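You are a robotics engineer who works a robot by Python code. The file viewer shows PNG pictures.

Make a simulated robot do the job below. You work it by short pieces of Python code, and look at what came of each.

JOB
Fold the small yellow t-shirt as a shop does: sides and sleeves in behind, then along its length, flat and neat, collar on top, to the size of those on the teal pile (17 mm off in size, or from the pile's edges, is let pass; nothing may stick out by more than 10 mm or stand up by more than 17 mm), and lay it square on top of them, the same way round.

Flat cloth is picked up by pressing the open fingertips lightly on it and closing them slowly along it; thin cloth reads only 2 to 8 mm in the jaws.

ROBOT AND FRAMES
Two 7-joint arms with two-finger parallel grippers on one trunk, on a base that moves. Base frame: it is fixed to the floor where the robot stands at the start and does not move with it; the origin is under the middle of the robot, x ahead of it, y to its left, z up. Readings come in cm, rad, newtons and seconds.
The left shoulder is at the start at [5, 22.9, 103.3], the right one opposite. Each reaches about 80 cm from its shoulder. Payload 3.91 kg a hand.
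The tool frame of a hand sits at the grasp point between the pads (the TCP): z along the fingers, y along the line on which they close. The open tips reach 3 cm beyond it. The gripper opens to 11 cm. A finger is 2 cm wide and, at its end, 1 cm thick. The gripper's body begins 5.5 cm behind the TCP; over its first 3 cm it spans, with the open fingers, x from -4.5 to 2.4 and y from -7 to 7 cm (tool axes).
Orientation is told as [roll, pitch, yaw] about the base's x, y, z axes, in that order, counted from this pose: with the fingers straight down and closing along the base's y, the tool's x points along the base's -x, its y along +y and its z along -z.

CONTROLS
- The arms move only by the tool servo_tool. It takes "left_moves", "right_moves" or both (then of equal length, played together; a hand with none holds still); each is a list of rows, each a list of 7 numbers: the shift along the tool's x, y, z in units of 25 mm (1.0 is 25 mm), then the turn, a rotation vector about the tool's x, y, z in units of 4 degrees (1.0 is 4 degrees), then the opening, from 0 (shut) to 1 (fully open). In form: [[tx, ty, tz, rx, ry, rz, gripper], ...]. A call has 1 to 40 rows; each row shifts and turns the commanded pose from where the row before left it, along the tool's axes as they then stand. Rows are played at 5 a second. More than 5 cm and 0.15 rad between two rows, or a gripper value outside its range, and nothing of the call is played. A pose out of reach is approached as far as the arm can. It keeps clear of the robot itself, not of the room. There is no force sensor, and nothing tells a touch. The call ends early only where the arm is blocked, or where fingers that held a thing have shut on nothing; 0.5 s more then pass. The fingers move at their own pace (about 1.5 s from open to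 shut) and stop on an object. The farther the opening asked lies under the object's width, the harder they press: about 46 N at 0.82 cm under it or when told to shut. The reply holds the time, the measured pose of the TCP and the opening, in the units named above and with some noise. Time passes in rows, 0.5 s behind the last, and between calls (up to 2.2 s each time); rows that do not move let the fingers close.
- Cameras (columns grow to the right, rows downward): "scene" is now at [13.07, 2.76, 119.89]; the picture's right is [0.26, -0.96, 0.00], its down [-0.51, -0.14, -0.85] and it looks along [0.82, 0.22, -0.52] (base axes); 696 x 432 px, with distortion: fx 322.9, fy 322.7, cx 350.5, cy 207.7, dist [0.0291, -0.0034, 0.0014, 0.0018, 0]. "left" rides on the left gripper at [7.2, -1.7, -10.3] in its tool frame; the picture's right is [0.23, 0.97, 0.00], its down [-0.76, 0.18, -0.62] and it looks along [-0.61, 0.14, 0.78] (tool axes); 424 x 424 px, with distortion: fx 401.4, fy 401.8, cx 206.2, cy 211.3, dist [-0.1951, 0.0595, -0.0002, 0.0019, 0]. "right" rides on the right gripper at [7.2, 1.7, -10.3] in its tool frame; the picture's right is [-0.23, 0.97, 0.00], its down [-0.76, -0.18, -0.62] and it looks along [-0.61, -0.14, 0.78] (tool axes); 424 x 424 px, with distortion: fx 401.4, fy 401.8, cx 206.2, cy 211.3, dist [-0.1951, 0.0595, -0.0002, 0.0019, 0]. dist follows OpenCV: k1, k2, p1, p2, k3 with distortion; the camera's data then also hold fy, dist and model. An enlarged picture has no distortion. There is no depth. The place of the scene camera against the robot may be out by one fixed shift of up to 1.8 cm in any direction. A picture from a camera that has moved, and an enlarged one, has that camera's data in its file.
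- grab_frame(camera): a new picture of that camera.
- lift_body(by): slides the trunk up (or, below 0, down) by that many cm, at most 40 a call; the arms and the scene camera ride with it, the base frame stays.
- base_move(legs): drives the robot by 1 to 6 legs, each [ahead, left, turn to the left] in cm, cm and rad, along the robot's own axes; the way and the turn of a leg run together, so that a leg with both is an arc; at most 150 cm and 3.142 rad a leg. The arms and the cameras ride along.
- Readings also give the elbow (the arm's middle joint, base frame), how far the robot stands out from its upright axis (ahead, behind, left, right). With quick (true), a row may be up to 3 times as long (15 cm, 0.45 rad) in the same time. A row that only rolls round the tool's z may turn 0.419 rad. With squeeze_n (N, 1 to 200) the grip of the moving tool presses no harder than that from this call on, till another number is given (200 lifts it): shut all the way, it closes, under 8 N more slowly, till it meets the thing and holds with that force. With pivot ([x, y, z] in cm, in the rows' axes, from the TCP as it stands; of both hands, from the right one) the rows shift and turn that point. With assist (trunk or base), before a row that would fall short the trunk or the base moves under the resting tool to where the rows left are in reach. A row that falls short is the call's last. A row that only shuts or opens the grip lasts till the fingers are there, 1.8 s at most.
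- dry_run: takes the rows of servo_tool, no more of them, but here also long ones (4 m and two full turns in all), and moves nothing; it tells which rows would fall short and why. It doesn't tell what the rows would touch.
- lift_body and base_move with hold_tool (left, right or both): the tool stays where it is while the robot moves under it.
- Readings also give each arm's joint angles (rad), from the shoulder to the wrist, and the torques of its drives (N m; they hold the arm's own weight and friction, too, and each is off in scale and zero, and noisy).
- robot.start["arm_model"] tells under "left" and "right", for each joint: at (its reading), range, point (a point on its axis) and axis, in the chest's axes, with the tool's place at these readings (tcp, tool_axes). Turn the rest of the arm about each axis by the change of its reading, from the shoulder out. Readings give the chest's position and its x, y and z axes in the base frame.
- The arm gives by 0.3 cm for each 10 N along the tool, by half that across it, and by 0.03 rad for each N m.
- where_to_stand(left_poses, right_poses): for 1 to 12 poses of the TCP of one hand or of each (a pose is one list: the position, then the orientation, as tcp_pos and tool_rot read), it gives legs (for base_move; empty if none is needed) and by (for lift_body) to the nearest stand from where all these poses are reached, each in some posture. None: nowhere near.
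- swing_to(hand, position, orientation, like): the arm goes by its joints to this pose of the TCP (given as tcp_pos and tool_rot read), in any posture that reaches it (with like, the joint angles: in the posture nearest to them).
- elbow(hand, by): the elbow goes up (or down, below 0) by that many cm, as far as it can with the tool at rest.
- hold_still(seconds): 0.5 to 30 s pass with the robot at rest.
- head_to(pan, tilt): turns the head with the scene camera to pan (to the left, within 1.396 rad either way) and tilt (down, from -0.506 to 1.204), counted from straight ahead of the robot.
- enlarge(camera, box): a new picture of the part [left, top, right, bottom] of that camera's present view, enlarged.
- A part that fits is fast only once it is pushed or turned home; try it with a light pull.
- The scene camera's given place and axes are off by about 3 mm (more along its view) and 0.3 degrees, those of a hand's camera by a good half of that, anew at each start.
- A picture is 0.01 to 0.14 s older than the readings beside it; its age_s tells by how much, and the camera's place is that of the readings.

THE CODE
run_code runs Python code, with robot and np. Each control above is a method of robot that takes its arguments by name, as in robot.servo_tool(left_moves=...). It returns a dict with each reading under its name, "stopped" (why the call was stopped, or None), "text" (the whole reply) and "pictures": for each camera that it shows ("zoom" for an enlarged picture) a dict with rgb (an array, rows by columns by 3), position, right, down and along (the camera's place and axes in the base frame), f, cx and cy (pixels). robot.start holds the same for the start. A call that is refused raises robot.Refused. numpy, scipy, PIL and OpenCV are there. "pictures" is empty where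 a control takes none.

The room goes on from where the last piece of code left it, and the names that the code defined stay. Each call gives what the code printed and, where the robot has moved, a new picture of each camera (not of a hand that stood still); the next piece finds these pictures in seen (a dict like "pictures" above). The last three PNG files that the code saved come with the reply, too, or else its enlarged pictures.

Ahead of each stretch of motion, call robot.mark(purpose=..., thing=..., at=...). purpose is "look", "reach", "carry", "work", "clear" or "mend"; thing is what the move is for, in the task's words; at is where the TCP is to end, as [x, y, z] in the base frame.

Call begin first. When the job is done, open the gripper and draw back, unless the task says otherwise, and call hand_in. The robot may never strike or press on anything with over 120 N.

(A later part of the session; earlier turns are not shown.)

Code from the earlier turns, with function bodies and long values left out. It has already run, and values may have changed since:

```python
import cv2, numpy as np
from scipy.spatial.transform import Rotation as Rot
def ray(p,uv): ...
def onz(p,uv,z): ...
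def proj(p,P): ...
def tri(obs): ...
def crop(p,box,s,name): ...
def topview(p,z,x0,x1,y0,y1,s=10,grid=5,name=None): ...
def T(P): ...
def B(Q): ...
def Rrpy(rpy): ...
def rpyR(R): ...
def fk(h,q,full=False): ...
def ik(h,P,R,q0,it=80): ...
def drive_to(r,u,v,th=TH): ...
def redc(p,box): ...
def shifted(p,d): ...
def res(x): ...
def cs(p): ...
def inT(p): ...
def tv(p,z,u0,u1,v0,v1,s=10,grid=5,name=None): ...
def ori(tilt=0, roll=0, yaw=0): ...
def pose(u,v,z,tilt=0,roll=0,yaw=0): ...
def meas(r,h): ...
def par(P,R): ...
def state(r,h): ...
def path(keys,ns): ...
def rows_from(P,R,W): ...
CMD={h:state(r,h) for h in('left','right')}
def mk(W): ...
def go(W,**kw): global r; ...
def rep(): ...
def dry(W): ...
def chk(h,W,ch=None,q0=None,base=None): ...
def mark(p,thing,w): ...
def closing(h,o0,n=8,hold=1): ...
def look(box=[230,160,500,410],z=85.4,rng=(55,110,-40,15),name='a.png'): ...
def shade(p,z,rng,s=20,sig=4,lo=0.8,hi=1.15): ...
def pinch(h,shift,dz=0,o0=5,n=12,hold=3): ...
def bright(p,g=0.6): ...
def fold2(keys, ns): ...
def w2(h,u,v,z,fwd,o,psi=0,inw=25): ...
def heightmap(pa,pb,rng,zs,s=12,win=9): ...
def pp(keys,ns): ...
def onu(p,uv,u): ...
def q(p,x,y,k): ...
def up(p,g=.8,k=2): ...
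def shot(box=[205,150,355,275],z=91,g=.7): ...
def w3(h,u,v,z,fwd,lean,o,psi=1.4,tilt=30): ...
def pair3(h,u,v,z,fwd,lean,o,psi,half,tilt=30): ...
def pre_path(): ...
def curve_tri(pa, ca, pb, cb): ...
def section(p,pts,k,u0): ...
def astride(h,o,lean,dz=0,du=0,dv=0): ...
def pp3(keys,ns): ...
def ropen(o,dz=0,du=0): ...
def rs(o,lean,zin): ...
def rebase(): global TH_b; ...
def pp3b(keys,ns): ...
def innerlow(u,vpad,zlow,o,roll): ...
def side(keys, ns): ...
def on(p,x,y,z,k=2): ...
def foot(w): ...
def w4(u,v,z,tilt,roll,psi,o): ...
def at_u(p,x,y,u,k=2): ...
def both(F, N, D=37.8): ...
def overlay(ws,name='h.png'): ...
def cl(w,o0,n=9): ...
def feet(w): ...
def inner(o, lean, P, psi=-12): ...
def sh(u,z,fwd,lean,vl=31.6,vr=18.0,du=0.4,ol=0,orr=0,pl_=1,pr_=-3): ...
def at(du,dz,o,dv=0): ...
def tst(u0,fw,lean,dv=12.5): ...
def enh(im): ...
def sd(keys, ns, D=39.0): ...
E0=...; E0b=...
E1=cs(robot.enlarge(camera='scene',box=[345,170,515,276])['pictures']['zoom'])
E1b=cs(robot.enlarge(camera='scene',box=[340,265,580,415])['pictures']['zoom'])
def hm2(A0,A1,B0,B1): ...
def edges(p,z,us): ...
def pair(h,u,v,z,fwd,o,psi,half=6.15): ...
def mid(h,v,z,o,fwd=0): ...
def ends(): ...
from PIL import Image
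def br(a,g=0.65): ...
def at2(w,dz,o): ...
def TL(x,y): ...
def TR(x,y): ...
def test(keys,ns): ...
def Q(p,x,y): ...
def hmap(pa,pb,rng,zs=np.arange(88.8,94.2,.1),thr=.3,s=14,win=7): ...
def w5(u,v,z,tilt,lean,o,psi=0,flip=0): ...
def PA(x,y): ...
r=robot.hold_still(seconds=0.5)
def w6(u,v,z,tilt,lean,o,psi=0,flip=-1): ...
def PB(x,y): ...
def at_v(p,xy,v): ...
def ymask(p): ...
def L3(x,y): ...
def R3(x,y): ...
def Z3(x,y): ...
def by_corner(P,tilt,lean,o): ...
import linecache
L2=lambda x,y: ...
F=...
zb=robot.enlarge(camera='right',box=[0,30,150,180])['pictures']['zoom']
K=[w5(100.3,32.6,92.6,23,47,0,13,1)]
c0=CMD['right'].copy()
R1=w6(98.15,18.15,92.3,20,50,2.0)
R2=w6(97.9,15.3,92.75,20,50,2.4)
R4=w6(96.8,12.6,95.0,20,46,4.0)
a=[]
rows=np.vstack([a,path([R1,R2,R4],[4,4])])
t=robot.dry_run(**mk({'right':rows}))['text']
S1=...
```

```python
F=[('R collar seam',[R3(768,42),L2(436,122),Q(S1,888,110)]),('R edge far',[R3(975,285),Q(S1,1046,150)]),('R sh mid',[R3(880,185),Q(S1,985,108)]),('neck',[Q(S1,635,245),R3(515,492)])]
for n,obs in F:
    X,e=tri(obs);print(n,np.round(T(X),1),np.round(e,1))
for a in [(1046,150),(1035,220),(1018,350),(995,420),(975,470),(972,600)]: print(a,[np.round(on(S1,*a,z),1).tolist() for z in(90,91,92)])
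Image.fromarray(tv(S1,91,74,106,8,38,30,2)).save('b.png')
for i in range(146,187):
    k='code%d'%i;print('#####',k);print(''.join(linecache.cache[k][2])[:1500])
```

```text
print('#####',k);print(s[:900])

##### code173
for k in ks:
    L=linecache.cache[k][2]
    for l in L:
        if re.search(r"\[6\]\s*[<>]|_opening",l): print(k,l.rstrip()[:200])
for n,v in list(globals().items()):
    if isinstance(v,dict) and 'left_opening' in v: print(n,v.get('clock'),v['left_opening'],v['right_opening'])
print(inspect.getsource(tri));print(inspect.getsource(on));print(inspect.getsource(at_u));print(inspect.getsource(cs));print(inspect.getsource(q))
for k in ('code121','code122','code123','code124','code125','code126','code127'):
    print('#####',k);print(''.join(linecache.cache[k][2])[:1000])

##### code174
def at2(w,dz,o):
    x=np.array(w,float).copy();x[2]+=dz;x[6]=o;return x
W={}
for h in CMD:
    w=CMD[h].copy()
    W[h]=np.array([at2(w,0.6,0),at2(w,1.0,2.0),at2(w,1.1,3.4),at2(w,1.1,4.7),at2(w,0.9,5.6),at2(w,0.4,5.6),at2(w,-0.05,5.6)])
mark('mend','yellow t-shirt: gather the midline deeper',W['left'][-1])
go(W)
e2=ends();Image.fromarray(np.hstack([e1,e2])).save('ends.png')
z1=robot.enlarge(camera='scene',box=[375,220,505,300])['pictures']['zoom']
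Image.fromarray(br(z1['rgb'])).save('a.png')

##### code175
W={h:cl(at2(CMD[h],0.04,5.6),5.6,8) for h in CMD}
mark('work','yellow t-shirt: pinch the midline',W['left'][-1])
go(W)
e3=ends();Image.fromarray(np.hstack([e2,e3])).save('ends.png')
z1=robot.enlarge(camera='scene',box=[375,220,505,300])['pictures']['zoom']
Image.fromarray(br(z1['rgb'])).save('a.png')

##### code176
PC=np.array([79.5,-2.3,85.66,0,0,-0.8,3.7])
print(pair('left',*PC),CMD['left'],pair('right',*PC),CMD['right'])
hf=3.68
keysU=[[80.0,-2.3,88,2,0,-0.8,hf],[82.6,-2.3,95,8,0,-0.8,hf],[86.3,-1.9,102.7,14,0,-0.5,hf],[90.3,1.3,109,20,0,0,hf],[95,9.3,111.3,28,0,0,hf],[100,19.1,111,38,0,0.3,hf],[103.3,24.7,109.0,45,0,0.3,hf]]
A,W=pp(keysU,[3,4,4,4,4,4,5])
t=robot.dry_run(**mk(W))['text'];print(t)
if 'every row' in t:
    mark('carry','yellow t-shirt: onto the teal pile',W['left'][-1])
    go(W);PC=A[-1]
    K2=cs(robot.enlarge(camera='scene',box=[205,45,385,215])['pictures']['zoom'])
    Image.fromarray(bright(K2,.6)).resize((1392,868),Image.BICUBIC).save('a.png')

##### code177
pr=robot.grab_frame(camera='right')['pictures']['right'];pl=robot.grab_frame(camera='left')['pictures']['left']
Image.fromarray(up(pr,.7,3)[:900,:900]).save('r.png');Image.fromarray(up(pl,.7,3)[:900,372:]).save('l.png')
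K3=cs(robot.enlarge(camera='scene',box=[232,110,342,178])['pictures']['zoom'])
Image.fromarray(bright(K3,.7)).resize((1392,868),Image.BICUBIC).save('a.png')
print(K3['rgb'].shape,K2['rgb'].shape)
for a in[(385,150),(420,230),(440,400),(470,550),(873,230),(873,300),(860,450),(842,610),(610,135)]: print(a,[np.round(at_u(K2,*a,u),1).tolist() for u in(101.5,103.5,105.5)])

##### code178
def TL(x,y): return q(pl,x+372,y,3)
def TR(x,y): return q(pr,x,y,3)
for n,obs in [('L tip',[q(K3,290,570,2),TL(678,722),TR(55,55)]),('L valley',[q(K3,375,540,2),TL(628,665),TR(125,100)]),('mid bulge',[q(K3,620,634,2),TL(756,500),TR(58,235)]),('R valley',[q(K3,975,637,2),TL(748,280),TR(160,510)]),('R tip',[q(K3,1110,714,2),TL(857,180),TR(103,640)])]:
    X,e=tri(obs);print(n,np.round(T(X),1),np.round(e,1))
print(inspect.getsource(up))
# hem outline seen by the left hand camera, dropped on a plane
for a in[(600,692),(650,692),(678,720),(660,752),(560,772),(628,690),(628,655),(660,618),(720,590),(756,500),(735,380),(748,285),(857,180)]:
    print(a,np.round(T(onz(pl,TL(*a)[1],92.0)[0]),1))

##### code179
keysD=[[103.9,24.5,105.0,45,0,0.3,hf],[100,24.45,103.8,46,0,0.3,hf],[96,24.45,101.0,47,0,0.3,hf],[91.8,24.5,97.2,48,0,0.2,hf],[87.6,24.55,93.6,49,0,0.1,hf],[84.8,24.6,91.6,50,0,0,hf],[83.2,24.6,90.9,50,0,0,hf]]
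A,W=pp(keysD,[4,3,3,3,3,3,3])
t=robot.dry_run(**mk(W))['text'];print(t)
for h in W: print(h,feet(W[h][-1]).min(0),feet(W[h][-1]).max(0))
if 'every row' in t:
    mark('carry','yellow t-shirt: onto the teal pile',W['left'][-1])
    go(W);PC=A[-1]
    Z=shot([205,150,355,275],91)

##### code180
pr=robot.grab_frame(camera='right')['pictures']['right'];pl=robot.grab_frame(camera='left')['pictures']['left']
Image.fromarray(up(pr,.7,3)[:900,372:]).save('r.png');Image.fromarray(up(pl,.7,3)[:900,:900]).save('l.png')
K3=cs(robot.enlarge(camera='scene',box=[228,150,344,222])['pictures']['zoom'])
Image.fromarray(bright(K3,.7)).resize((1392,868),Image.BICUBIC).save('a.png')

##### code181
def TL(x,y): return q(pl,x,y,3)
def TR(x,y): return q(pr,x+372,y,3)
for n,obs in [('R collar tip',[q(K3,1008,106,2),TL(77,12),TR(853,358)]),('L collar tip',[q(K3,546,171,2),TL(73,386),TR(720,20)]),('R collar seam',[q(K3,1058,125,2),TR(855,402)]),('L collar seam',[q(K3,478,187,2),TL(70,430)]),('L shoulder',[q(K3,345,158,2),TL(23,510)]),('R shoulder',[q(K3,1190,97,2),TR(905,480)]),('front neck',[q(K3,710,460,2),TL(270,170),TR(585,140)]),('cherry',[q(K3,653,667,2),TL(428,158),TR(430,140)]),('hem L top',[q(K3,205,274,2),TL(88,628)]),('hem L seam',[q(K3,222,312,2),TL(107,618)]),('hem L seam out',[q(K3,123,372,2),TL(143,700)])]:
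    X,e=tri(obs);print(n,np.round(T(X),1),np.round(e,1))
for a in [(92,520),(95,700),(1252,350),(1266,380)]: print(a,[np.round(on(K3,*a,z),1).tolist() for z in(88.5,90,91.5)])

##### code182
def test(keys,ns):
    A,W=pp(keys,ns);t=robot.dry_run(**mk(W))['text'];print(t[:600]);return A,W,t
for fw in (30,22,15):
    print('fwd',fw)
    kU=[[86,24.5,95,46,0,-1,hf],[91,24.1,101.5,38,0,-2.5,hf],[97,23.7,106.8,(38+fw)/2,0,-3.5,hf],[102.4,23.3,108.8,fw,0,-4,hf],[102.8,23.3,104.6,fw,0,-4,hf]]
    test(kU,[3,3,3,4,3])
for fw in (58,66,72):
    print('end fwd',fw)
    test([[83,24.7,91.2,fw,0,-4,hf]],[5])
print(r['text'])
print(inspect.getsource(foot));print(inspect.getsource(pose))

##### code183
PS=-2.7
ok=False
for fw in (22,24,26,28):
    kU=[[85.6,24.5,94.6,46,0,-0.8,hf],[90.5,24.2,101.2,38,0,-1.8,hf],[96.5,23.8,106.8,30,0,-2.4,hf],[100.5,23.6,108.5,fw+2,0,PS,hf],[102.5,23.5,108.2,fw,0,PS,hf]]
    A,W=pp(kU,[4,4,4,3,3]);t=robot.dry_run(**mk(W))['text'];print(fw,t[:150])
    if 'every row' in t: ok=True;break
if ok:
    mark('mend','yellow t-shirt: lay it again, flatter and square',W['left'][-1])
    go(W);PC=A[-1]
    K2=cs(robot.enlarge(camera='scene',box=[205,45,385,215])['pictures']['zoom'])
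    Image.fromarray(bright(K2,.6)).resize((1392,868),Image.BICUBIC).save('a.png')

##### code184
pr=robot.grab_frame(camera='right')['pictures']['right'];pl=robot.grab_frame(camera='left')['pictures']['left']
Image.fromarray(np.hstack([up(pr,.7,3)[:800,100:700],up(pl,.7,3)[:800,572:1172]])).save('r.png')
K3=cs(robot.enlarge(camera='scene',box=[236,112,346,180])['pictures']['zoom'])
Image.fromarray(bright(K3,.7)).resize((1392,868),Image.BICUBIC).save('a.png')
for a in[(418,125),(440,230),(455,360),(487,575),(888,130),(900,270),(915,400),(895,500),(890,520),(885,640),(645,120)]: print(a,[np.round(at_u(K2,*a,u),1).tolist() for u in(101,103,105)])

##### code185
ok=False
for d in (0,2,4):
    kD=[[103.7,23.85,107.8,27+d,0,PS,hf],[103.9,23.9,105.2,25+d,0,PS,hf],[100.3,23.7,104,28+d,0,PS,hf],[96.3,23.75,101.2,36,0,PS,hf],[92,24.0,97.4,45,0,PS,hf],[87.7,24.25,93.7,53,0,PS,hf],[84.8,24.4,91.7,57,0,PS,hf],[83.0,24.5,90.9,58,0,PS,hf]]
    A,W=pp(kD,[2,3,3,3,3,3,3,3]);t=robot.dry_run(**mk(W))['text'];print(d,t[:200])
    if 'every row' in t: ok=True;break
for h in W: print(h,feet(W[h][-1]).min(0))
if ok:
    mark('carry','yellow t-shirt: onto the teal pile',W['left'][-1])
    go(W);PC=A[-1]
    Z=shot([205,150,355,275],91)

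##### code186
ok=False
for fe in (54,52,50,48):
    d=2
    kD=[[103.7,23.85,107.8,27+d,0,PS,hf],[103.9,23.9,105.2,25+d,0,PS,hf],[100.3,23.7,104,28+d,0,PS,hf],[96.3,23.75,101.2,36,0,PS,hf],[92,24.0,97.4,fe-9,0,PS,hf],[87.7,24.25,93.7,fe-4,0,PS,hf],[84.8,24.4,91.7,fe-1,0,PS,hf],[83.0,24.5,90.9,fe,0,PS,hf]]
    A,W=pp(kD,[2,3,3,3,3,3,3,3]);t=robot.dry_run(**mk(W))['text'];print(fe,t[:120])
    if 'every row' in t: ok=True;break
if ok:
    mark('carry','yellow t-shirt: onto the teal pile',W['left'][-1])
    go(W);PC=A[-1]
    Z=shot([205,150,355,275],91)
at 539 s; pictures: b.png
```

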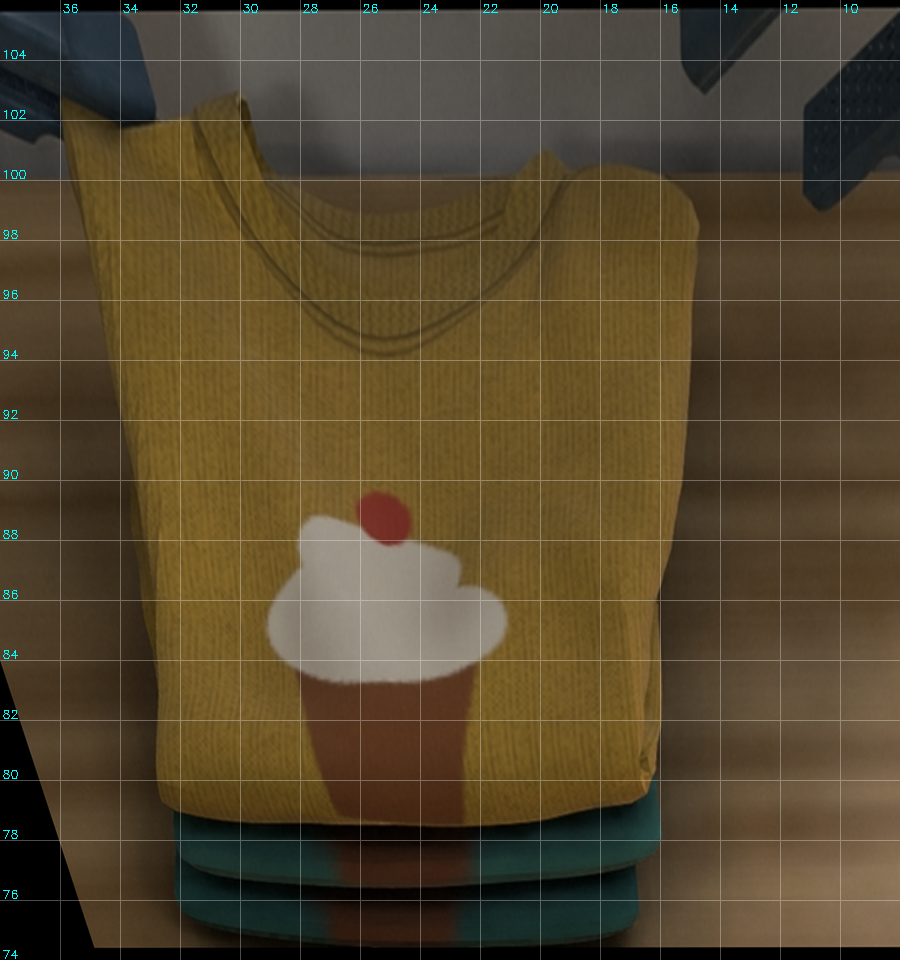

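```python
for n,obs in F:
    X,e=tri(obs);print(n,np.round(T(X),1),np.round(e,1))
for a in [(1046,150),(1035,220),(1018,350),(995,420),(975,470),(972,600)]: print(a,[np.round(on(S1,*a,z),1).tolist() for z in(90,91,92)])
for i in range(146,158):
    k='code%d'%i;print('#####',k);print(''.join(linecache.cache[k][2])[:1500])
```

```text
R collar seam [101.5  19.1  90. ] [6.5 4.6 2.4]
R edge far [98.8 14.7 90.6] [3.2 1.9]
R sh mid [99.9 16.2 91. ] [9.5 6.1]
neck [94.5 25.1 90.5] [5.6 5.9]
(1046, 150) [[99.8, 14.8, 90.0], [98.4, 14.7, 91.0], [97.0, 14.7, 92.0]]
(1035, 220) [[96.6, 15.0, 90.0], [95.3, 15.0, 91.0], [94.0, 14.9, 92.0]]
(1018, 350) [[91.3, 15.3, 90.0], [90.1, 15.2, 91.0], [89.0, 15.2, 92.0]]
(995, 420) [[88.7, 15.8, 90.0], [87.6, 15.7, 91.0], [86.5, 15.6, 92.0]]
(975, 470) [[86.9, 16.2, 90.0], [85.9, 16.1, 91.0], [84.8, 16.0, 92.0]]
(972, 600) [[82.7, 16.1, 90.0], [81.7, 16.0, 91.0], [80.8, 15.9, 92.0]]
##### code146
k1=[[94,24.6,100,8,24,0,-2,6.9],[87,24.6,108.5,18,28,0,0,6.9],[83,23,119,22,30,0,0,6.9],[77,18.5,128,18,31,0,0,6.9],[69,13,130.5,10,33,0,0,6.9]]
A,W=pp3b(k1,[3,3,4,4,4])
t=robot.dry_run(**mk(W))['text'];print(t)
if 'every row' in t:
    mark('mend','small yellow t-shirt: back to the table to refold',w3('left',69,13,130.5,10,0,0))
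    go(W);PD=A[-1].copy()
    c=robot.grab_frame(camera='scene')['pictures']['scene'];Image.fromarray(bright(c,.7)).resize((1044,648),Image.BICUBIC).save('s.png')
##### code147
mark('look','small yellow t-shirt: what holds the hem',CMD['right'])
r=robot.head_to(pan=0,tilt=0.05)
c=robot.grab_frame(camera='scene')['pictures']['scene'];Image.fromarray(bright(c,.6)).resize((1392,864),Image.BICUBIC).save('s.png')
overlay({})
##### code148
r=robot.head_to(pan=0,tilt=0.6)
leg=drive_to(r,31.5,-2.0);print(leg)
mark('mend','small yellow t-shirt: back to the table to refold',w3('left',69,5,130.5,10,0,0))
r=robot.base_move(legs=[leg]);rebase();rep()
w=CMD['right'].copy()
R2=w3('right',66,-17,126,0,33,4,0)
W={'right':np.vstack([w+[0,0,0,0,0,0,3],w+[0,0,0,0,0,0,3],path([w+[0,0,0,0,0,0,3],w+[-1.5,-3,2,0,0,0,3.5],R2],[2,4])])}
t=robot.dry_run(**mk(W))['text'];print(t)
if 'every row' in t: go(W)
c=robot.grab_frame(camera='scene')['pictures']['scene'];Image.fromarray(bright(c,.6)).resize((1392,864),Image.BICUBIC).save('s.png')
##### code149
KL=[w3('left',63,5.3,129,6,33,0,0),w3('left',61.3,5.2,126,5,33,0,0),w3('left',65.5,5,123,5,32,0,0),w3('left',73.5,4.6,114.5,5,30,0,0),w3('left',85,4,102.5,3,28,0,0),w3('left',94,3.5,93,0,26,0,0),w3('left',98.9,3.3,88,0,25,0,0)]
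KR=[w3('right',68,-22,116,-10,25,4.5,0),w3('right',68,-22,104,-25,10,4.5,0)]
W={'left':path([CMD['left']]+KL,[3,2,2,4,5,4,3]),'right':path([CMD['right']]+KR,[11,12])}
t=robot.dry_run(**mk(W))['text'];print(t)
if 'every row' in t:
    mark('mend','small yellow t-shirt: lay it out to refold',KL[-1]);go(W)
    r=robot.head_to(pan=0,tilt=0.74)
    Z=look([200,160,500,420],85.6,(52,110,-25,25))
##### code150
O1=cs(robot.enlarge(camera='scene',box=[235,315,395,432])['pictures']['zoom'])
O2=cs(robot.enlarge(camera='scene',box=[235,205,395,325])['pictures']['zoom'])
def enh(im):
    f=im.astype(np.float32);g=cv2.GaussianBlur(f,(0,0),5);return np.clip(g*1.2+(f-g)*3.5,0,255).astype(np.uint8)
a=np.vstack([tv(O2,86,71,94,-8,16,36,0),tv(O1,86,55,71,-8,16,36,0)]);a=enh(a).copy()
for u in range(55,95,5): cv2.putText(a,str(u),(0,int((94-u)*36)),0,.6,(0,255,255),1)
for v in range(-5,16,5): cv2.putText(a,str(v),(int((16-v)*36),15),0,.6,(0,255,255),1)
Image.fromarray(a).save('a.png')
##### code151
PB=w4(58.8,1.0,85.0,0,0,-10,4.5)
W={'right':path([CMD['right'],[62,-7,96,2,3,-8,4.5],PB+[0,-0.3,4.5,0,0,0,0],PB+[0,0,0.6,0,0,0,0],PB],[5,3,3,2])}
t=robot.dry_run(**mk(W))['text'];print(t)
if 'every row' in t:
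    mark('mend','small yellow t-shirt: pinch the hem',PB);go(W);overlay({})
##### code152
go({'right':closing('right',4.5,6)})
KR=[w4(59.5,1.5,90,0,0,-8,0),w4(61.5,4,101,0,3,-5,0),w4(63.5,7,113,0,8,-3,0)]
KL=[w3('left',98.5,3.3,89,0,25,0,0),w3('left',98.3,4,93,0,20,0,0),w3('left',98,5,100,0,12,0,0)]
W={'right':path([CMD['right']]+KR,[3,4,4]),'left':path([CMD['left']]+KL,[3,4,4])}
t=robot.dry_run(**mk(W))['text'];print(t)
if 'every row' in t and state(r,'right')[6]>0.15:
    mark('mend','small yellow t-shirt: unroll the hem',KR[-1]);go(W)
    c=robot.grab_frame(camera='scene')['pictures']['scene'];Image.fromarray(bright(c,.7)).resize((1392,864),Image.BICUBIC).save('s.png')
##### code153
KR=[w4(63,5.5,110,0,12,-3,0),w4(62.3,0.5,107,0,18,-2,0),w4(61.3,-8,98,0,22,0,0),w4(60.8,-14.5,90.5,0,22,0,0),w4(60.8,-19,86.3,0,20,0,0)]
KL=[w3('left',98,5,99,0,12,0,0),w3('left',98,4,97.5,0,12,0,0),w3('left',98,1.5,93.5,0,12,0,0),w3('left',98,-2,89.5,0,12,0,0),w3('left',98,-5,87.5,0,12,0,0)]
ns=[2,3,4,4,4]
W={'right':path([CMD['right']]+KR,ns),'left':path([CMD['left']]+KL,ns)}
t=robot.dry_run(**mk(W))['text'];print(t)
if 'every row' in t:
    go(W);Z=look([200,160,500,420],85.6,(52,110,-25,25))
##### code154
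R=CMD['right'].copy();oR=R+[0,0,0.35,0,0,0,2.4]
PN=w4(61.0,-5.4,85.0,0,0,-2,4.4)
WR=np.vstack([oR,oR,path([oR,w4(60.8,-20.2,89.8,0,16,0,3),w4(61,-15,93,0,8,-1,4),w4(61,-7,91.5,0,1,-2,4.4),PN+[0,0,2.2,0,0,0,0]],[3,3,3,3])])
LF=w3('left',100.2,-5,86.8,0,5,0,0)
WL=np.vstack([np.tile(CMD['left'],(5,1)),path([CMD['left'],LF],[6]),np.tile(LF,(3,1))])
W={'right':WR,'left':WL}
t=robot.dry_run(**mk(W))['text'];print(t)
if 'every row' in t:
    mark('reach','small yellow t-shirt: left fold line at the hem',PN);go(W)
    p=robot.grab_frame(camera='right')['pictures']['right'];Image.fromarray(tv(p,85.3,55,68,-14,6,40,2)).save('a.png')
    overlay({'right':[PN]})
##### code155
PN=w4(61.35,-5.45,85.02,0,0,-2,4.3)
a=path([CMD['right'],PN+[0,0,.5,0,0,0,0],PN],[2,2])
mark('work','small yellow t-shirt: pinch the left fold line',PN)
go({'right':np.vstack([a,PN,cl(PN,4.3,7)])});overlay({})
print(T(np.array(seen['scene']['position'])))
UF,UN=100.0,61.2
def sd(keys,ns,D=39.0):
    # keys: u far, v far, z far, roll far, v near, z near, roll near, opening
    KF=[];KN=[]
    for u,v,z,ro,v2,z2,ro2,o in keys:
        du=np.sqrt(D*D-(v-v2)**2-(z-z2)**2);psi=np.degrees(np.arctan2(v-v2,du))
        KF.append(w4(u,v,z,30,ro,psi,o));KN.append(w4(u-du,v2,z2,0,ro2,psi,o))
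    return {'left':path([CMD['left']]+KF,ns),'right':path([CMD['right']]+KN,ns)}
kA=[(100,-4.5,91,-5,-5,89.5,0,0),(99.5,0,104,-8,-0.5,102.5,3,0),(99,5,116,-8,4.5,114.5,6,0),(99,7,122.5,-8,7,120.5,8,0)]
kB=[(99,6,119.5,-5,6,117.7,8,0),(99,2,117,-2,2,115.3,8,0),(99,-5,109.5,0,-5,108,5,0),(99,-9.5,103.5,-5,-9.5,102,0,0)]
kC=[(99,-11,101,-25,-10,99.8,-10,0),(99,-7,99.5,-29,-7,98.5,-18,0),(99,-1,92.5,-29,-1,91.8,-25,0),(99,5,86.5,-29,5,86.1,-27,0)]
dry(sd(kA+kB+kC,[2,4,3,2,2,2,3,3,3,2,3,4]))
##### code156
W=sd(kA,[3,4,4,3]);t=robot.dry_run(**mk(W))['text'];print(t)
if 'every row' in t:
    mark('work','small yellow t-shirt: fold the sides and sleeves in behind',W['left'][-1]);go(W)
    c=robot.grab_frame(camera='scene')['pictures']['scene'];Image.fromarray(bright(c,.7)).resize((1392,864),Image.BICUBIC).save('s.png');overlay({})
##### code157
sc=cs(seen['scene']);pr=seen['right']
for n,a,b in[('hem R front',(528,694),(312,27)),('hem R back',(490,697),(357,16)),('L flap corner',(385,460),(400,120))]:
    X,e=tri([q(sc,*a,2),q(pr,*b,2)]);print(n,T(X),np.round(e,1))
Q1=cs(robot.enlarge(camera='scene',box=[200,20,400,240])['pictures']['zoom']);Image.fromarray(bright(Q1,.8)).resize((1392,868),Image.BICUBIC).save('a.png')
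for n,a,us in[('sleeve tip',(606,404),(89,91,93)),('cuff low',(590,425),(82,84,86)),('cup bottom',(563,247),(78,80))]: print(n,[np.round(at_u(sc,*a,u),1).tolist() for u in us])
at 539 s; pictures: none, as the robot has not moved
```

```python
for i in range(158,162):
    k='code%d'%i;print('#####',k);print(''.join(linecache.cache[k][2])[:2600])
us=[99,98,96,94,90,86,82,79];print(edges(E0,86.1,us),edges(E1,86.1,us))
us=[74,70,66,62,60];print(edges(E0b,86.1,us),edges(E1b,86.1,us))
Image.fromarray(np.hstack([np.vstack([tv(a,86.0,76,104,-14,10,22,2),tv(b,86.0,56,76,-14,10,22,2)]) for a,b in((E0,E0b),(E1,E1b))])).save('a.png')
```

```text
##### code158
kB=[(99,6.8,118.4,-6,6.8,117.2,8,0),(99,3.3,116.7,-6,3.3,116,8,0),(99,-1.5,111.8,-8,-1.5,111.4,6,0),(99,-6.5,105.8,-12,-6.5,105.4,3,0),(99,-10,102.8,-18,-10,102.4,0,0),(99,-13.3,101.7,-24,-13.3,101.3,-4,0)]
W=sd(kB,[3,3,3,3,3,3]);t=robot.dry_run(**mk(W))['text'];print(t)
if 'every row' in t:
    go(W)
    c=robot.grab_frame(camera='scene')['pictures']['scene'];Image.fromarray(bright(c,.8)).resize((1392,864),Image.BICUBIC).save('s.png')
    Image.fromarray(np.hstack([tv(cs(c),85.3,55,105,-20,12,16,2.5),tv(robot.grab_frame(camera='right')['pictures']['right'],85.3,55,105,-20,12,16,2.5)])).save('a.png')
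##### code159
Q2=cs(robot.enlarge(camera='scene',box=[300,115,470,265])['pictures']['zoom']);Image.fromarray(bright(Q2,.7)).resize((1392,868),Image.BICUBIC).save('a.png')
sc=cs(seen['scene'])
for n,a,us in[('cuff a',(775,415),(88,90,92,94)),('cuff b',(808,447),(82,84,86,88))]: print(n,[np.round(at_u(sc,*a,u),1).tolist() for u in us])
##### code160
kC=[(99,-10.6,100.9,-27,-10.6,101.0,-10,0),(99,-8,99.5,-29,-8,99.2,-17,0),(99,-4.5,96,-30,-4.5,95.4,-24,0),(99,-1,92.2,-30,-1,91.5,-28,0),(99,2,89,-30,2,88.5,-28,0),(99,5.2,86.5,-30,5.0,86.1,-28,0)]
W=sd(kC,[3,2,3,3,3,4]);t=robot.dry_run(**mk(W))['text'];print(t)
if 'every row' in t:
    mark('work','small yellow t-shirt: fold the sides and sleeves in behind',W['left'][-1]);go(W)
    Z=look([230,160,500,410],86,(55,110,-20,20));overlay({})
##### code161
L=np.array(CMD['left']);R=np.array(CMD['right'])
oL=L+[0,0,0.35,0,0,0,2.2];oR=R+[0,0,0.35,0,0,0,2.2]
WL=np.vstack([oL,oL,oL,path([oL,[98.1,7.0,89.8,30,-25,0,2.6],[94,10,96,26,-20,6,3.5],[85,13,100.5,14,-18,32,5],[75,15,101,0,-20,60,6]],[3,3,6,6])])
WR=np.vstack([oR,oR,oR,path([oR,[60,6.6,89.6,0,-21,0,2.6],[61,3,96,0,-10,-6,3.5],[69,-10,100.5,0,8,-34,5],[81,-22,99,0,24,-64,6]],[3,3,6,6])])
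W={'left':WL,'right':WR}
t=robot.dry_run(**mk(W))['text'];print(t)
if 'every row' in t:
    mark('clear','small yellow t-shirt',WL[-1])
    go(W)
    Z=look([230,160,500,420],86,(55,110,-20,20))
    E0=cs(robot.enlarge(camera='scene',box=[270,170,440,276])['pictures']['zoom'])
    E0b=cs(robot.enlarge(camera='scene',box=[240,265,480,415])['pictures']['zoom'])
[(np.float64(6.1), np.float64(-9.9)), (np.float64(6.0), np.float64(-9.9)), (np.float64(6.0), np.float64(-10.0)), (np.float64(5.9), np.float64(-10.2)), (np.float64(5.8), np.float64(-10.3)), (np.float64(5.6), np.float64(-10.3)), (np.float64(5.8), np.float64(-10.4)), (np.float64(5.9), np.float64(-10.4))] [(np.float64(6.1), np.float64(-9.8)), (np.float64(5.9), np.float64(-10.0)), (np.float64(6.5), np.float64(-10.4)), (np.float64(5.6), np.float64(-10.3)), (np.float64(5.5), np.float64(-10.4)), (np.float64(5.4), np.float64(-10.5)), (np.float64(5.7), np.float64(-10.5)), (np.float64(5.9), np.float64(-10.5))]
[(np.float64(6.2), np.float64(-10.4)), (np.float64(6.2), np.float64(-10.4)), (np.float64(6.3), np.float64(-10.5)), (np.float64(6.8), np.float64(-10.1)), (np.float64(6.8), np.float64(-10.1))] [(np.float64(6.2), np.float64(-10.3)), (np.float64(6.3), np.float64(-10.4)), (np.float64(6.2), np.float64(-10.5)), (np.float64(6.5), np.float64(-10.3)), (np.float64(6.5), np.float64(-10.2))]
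at 539 s; pictures: a.png
```

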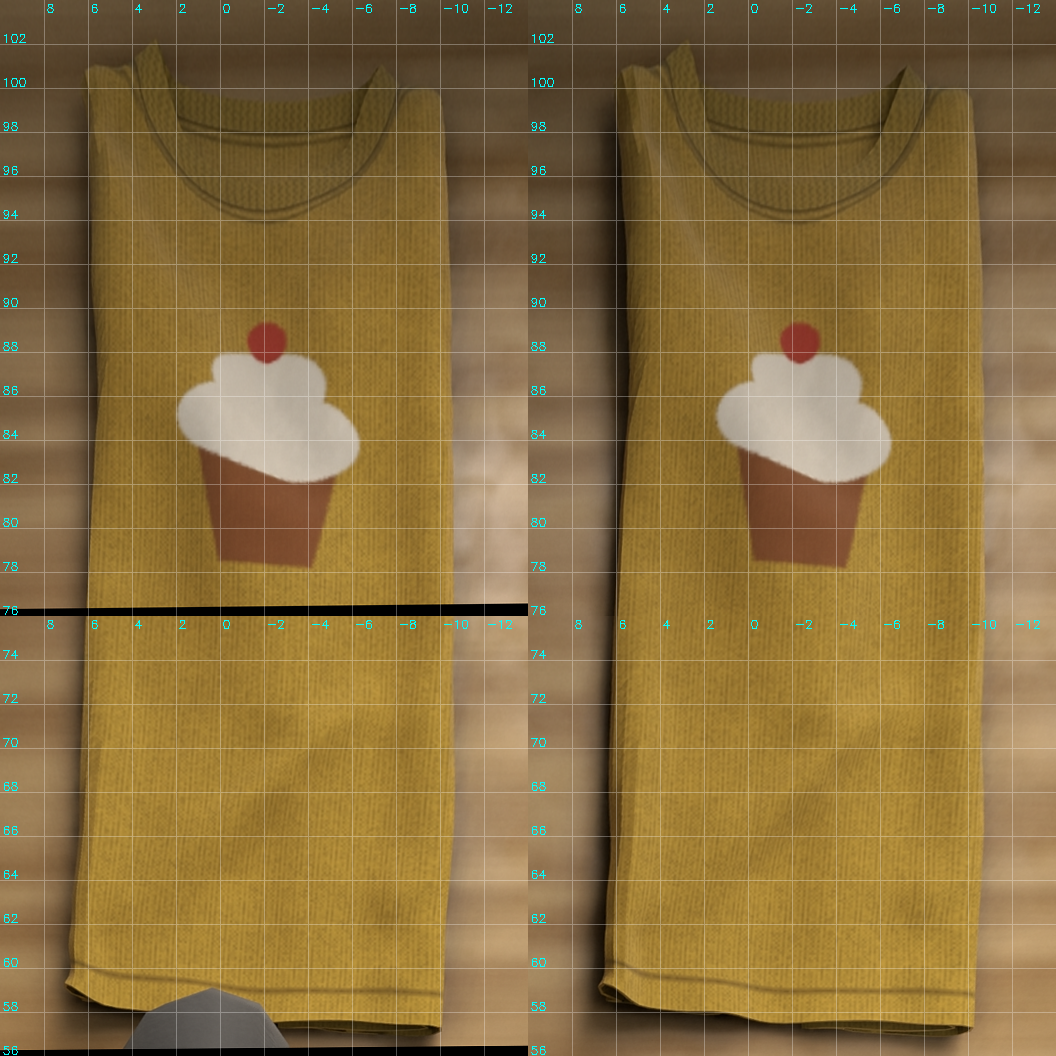

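```python
am=robot.start['arm_model']
for h in('left','right'):
    print(h,[np.round(j['range'],2).tolist() for j in am[h]['joints']] if isinstance(am[h],dict) and 'joints' in am[h] else am[h].keys() if isinstance(am[h],dict) else am[h])
    print([ (k,np.round(r[k],2)) for k in r if k.startswith(h) and ('joint' in k or 'elbow' in k)])
def wr(h,u,v,z,tilt,lean,rho,o,psi=0):
    sg=1 if h=='left' else -1
    M=Rot.from_euler('z',psi,degrees=True)*Rot.from_euler('y',-tilt,degrees=True)*Rot.from_euler('x',-sg*lean,degrees=True)*Rot.from_euler('z',sg*(180-rho),degrees=True)
    e=M.as_euler('zyx',degrees=True)
    return np.array([u,v,z,-e[1],e[2],e[0],o])
print(wr('left',100.3,32.6,92.6,23,47,0,0,13),CMD['left'])
print(wr('right',97.9,15.85,90.75,20,48,0,0),w6(97.9,15.85,90.75,20,48,0))
def prow(h,keys,ns): return np.array([wr(h,*a) for a in path(keys,ns)])
kR=[[97.9,15.85,90.75,20,48,0,0,0],[96.3,16.2,94.3,22,55,28,0,0],[92.3,16.3,97.8,20,64,70,0,0],[86,16.3,99.5,15,66,115,0,0],[78,16.3,98.8,10,60,155,0,0],[70,16.3,94.5,6,52,178,0,0],[63.4,16.3,86.9,4,45,180,0,0]]
kL=[[100.3,32.6,92.6,23,47,0,0,13],[98.3,32.6,95.6,24,55,28,0,9],[93.1,32.6,99.9,20,64,70,0,5],[85.1,32.7,101.5,15,66,115,0,2],[76,32.8,99.7,10,60,155,0,0],[67.8,32.8,94.6,6,52,178,0,0],[61.2,32.8,86.9,4,45,180,0,0]]
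ns=[5,6,6,6,4,5]
WO={'left':prow('left',kL,ns),'right':prow('right',kR,ns)}
print(robot.dry_run(**mk({'left':WO['left']}))['text'])
print(robot.dry_run(**mk({'right':np.vstack([wr('right',*kR[0]),WO['right']])}))['text'])
for h in WO:
    m=np.array(mk({h:np.vstack([wr(h,*(kL if h=='left' else kR)[0]),WO[h]])})[h+'_moves'])[1:]
    print(h,np.linalg.norm(m[:,:3],axis=1).max()*2.5,np.linalg.norm(m[:,3:6],axis=1).max()*4)
```

```text
left dict_keys(['at', 'range', 'point', 'axis', 'slides', 'tcp', 'tool_axes'])
[('left_joint angles', array([ 1.4 ,  0.65, -1.62,  0.92, -0.79,  0.79, -0.08])), ('left_joint torques', array([16.26,  0.66,  4.75,  0.04,  0.54, -0.24,  0.03])), ('left_elbow', array([ 54.4 ,  60.99, 112.59]))]
right dict_keys(['at', 'range', 'point', 'axis', 'slides', 'tcp', 'tool_axes'])
[('right_joint angles', array([ 1.4 ,  0.35, -1.5 ,  0.96, -1.07,  0.86,  0.18])), ('right_joint torques', array([18.33, -0.65,  5.26,  0.87,  0.4 , -0.41,  0.02])), ('right_elbow', array([ 67.61,  -9.61, 112.19])), ("right joints allow a turn about the tool's z of", array([ 3.49, -3.14]))]
[100.3   32.6   92.6   25.1  -46.11 172.06   0.  ] [100.3   32.6   92.6   25.1  -46.11 172.06   0.  ]
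[  97.9    15.85   90.75   13.23   49.77 -164.86    0.  ] [  97.9    15.85   90.75   13.23   49.77 -164.86    0.  ]
every row is in reach
every row is in reach
left 2.6204211554231454 8.627545797273353
right 2.5929923772269134 8.054476594379796
at 539 s; pictures: scene
```

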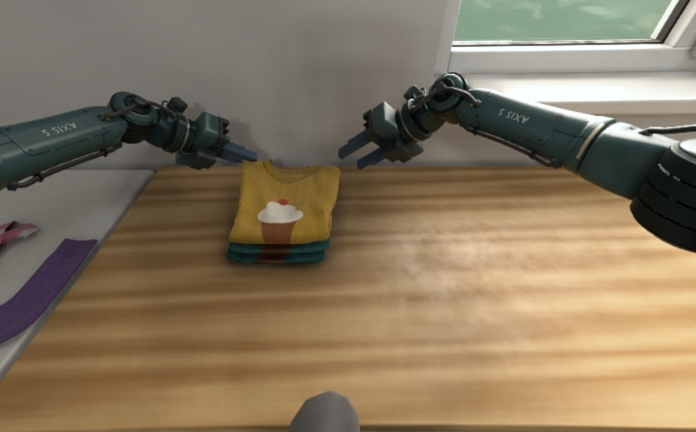

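```python
G0=w6(97.7,16.6,90.25,20,48,3.4);G1=w6(97.8,15.85,90.8,20,48,0)
pre=w6(97.1,14.0,92.5,20,48,3.4)
a=path([CMD['right'],pre,G0],[3,4])
b=[]
for f,o in((.2,2.8),(.4,2.2),(.6,1.7),(.8,1.3),(1,0),(1,0),(1,0),(1,0)):
    w=G0+(G1-G0)*f;w[6]=o;b.append(w)
rows=np.vstack([a,b])
t=robot.dry_run(**mk({'right':rows}))['text'];print(t)
if 'every row' in t:
    mark('mend','yellow t-shirt: pinch the right shoulder',G1)
    go({'right':rows},squeeze_n=20)
    S3=cs(robot.enlarge(camera='scene',box=[280,150,370,206])['pictures']['zoom'])
    Image.fromarray(bright(S3,.6)).resize((1044,651),Image.BICUBIC).save('a.png')
    zb=robot.enlarge(camera='right',box=[110,30,330,250])['pictures']['zoom']
    Image.fromarray(up(zb,.8,2)).save('r.png')
```

```text
every row is in reach
t 542.1 stopped None
left [100.14  32.63  92.57  25.01 -46.   171.89   0.34] dev [-0.16  0.03 -0.03 -0.09  0.12 -0.17] tq [16.35  0.89  4.76  0.07  0.51 -0.25  0.03]
right [  97.63   15.79   90.98   13.26   50.13 -164.51    0.44] dev [-0.17 -0.06  0.18  0.03  0.36  0.35] tq [17.73  0.05  3.94  1.79  0.24 -0.43  0.02]
at 543 s; pictures: scene, right, a.png, r.png
```

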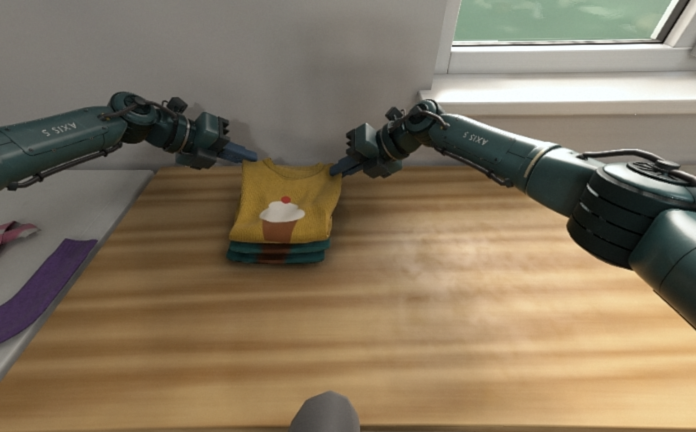

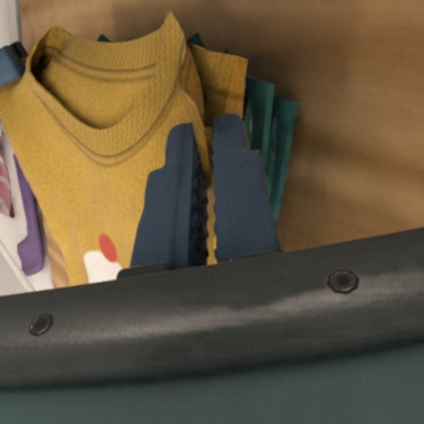

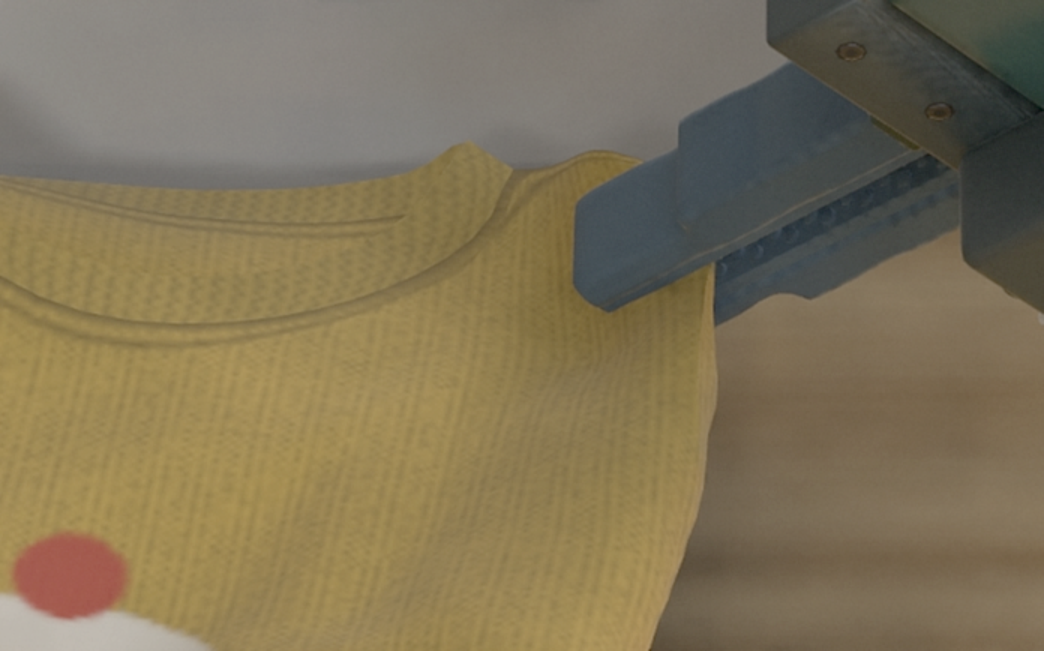

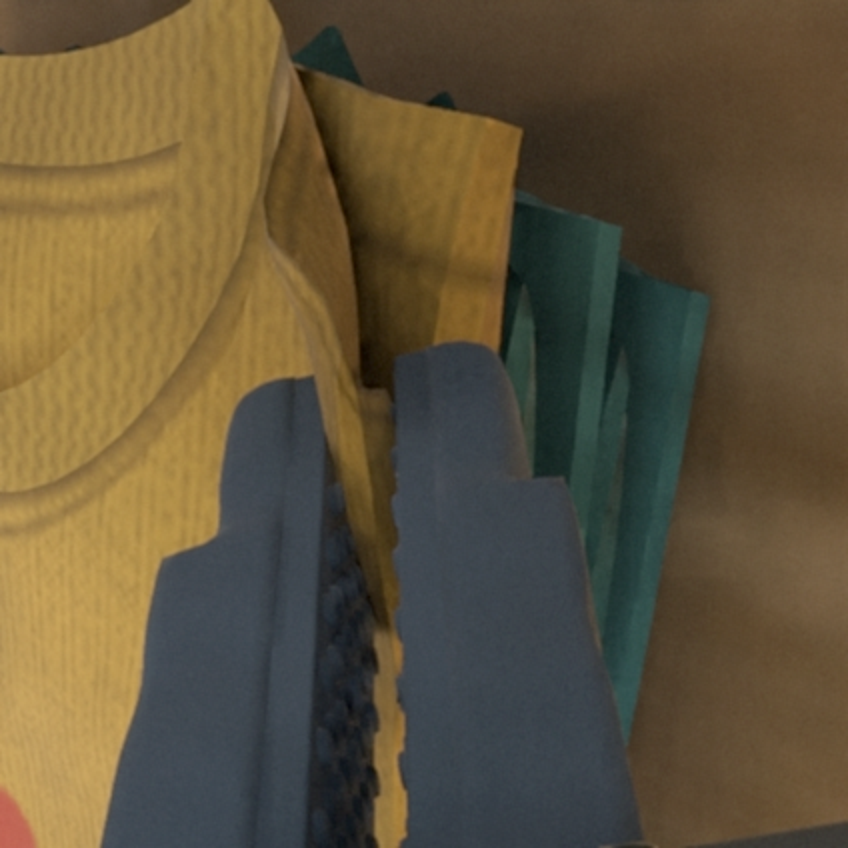

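```python
kR[0]=[97.8,15.85,90.8,20,48,0,0,0]
ns=[5,6,7,6,4]
WO={'left':prow('left',kL[:-1],ns),'right':prow('right',kR[:-1],ns)}
t=robot.dry_run(**mk(WO))['text'];print(t)
if 'every row' in t:
    mark('mend','yellow t-shirt: turn the top half over to reset its sleeves',WO['left'][-1])
    go(WO)
    S1=cs(robot.enlarge(camera='scene',box=[120,150,420,380])['pictures']['zoom'])
    Image.fromarray(bright(S1,.6)).resize((S1['rgb'].shape[1]*2,S1['rgb'].shape[0]*2),Image.BICUBIC).save('a.png')
```

```text
every row is in reach
t 549.2 stopped None
left [ 67.58  32.81  94.57   3.61 -52.24  -2.79   0.34] dev [-0.22  0.01 -0.03 -0.08 -0.09 -0.05] tq [ 6.23  5.45  5.18  0.93  0.65 -0.06  0.02]
right [69.78 16.2  94.62  3.89 52.13  2.85  0.48] dev [-0.22 -0.1   0.12  0.2  -0.03  0.12] tq [11.36  0.21  5.6   2.26  0.13 -0.55 -0.02]
at 549 s; pictures: scene, right, left, a.png
```

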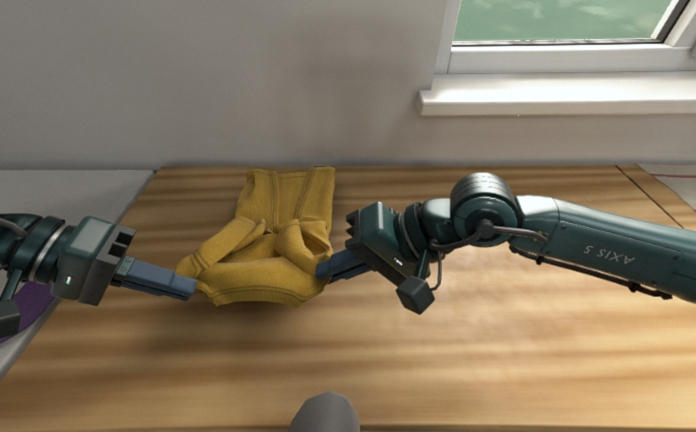

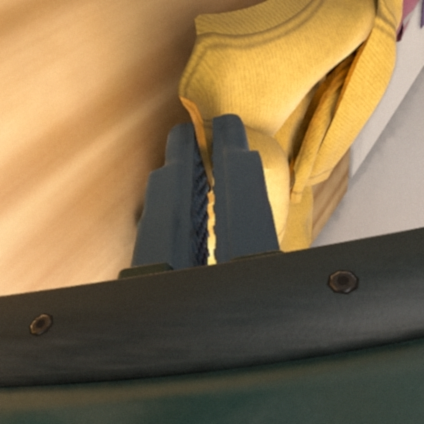

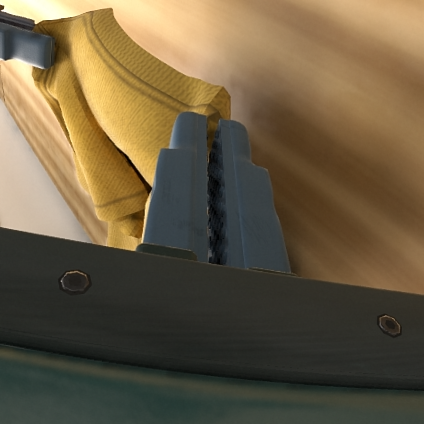

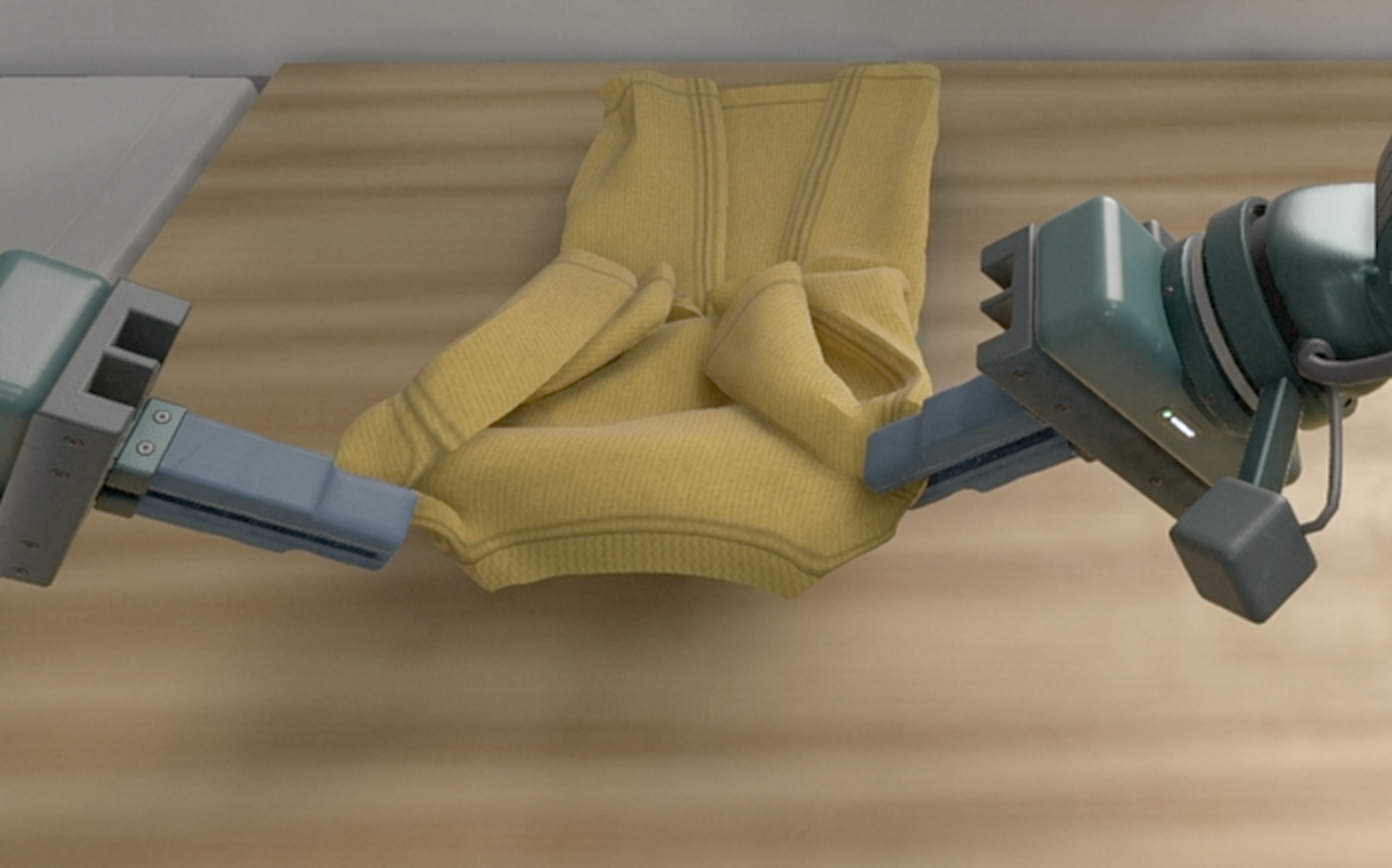

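```python
WO={'left':prow('left',[kL[-2],[63.8,32.9,90.5,5,48,180,0,0],kL[-1]],[3,4]),'right':prow('right',[kR[-2],[66,16.3,90.5,5,48,180,0,0],kR[-1]],[3,4])}
t=robot.dry_run(**mk(WO))['text'];print(t)
if 'every row' in t:
    go(WO)
    S1=cs(robot.enlarge(camera='scene',box=[150,155,370,375])['pictures']['zoom'])
    Image.fromarray(bright(S1,.6)).resize((S1['rgb'].shape[1]*2,S1['rgb'].shape[0]*2),Image.BICUBIC).save('a.png')
    print(S1['rgb'].shape)
```

```text
every row is in reach
t 551.2 stopped None
left [ 61.04  32.74  86.87   2.96 -45.05  -2.88   0.34] dev [-0.16 -0.06 -0.03  0.13  0.02 -0.05] tq [ 4.46  6.39  3.47  2.12  0.31 -0.18  0.1 ]
right [63.21 16.31 86.97  3.05 45.52  3.19  0.48] dev [-0.19  0.01  0.07  0.23  0.45  0.36] tq [10.39  1.06  4.64  3.83  0.06 -0.51  0.04]
(434, 696, 3)
at 551 s; pictures: scene, right, left, a.png
```

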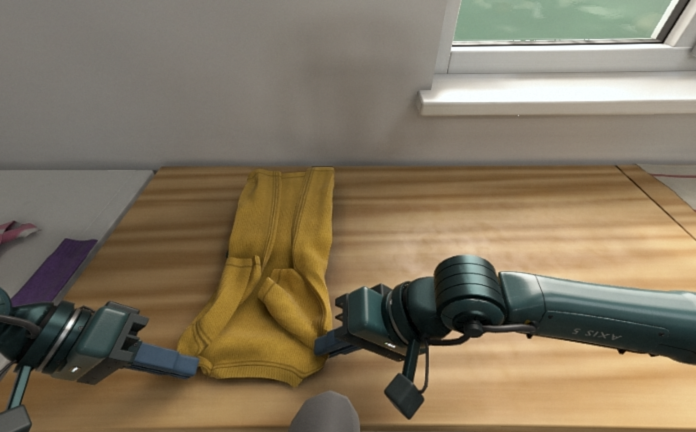

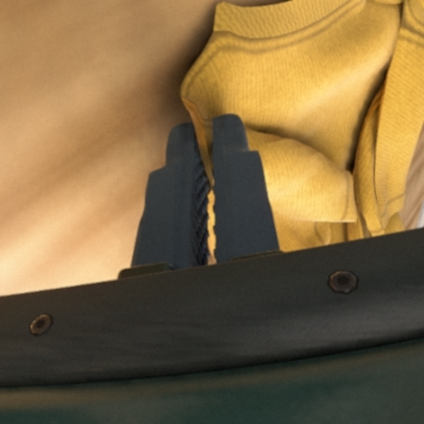

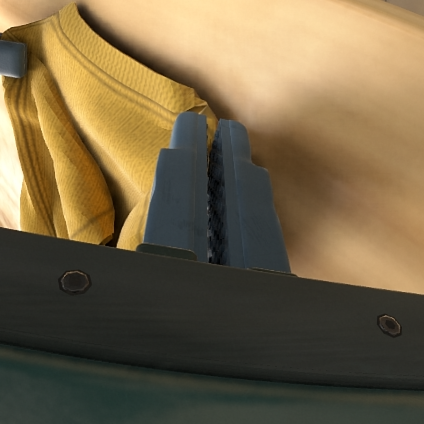

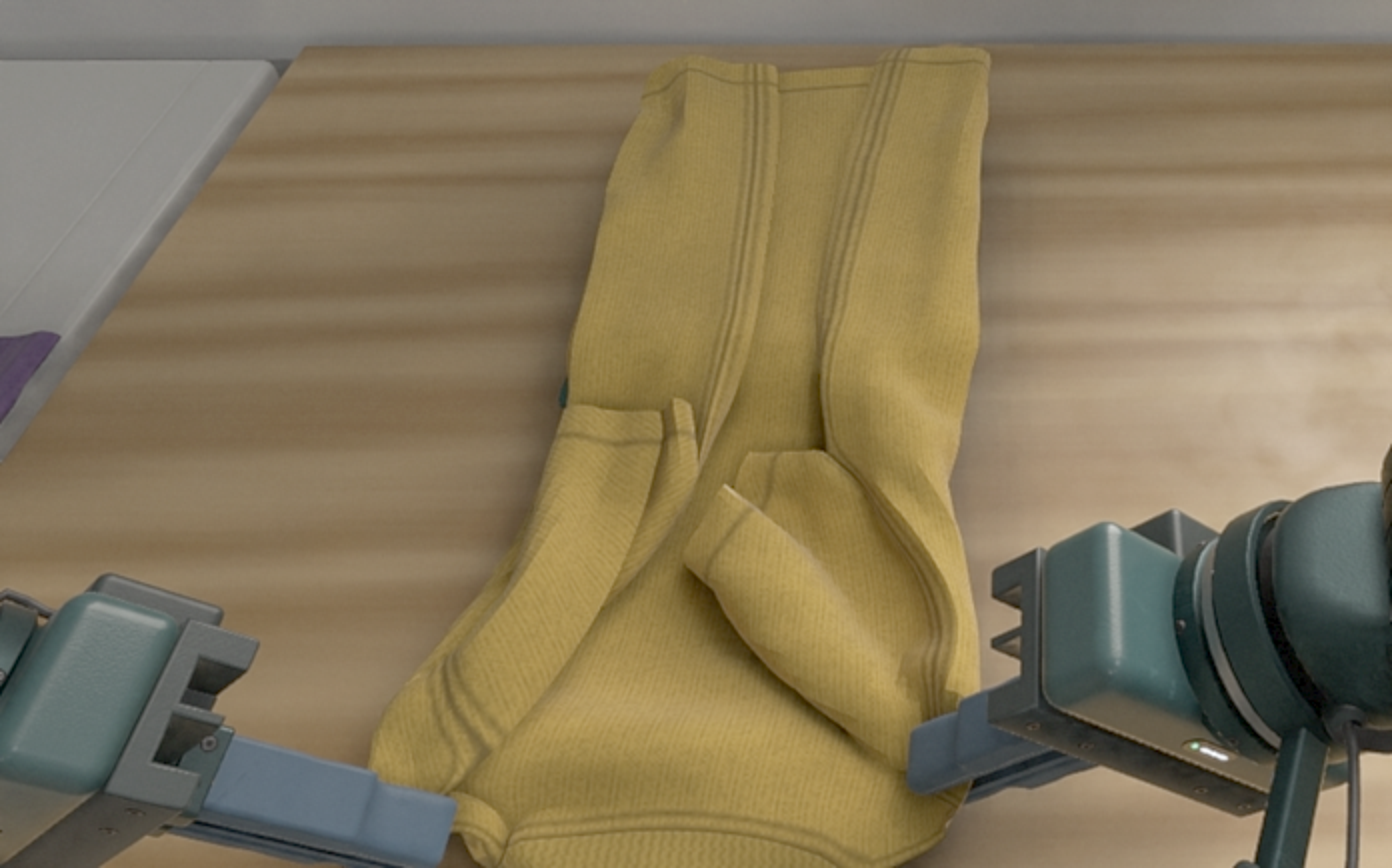

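```python
S2=cs(robot.enlarge(camera='scene',box=[160,245,350,395])['pictures']['zoom'])
Image.fromarray(bright(S2,.6)).resize((1392,868),Image.BICUBIC).save('a.png')
zr=robot.enlarge(camera='right',box=[150,0,424,274])['pictures']['zoom']
zl=robot.enlarge(camera='left',box=[0,0,274,274])['pictures']['zoom']
Image.fromarray(np.hstack([up(zl,.9,2),up(zr,.9,2)])).save('r.png')
Image.fromarray(tv(cs(robot.grab_frame(camera='scene')['pictures']['scene']),86.5,54,90,8,42,26,2)).save('b.png')
```

```text
at 553 s; pictures: a.png, r.png, b.png
```

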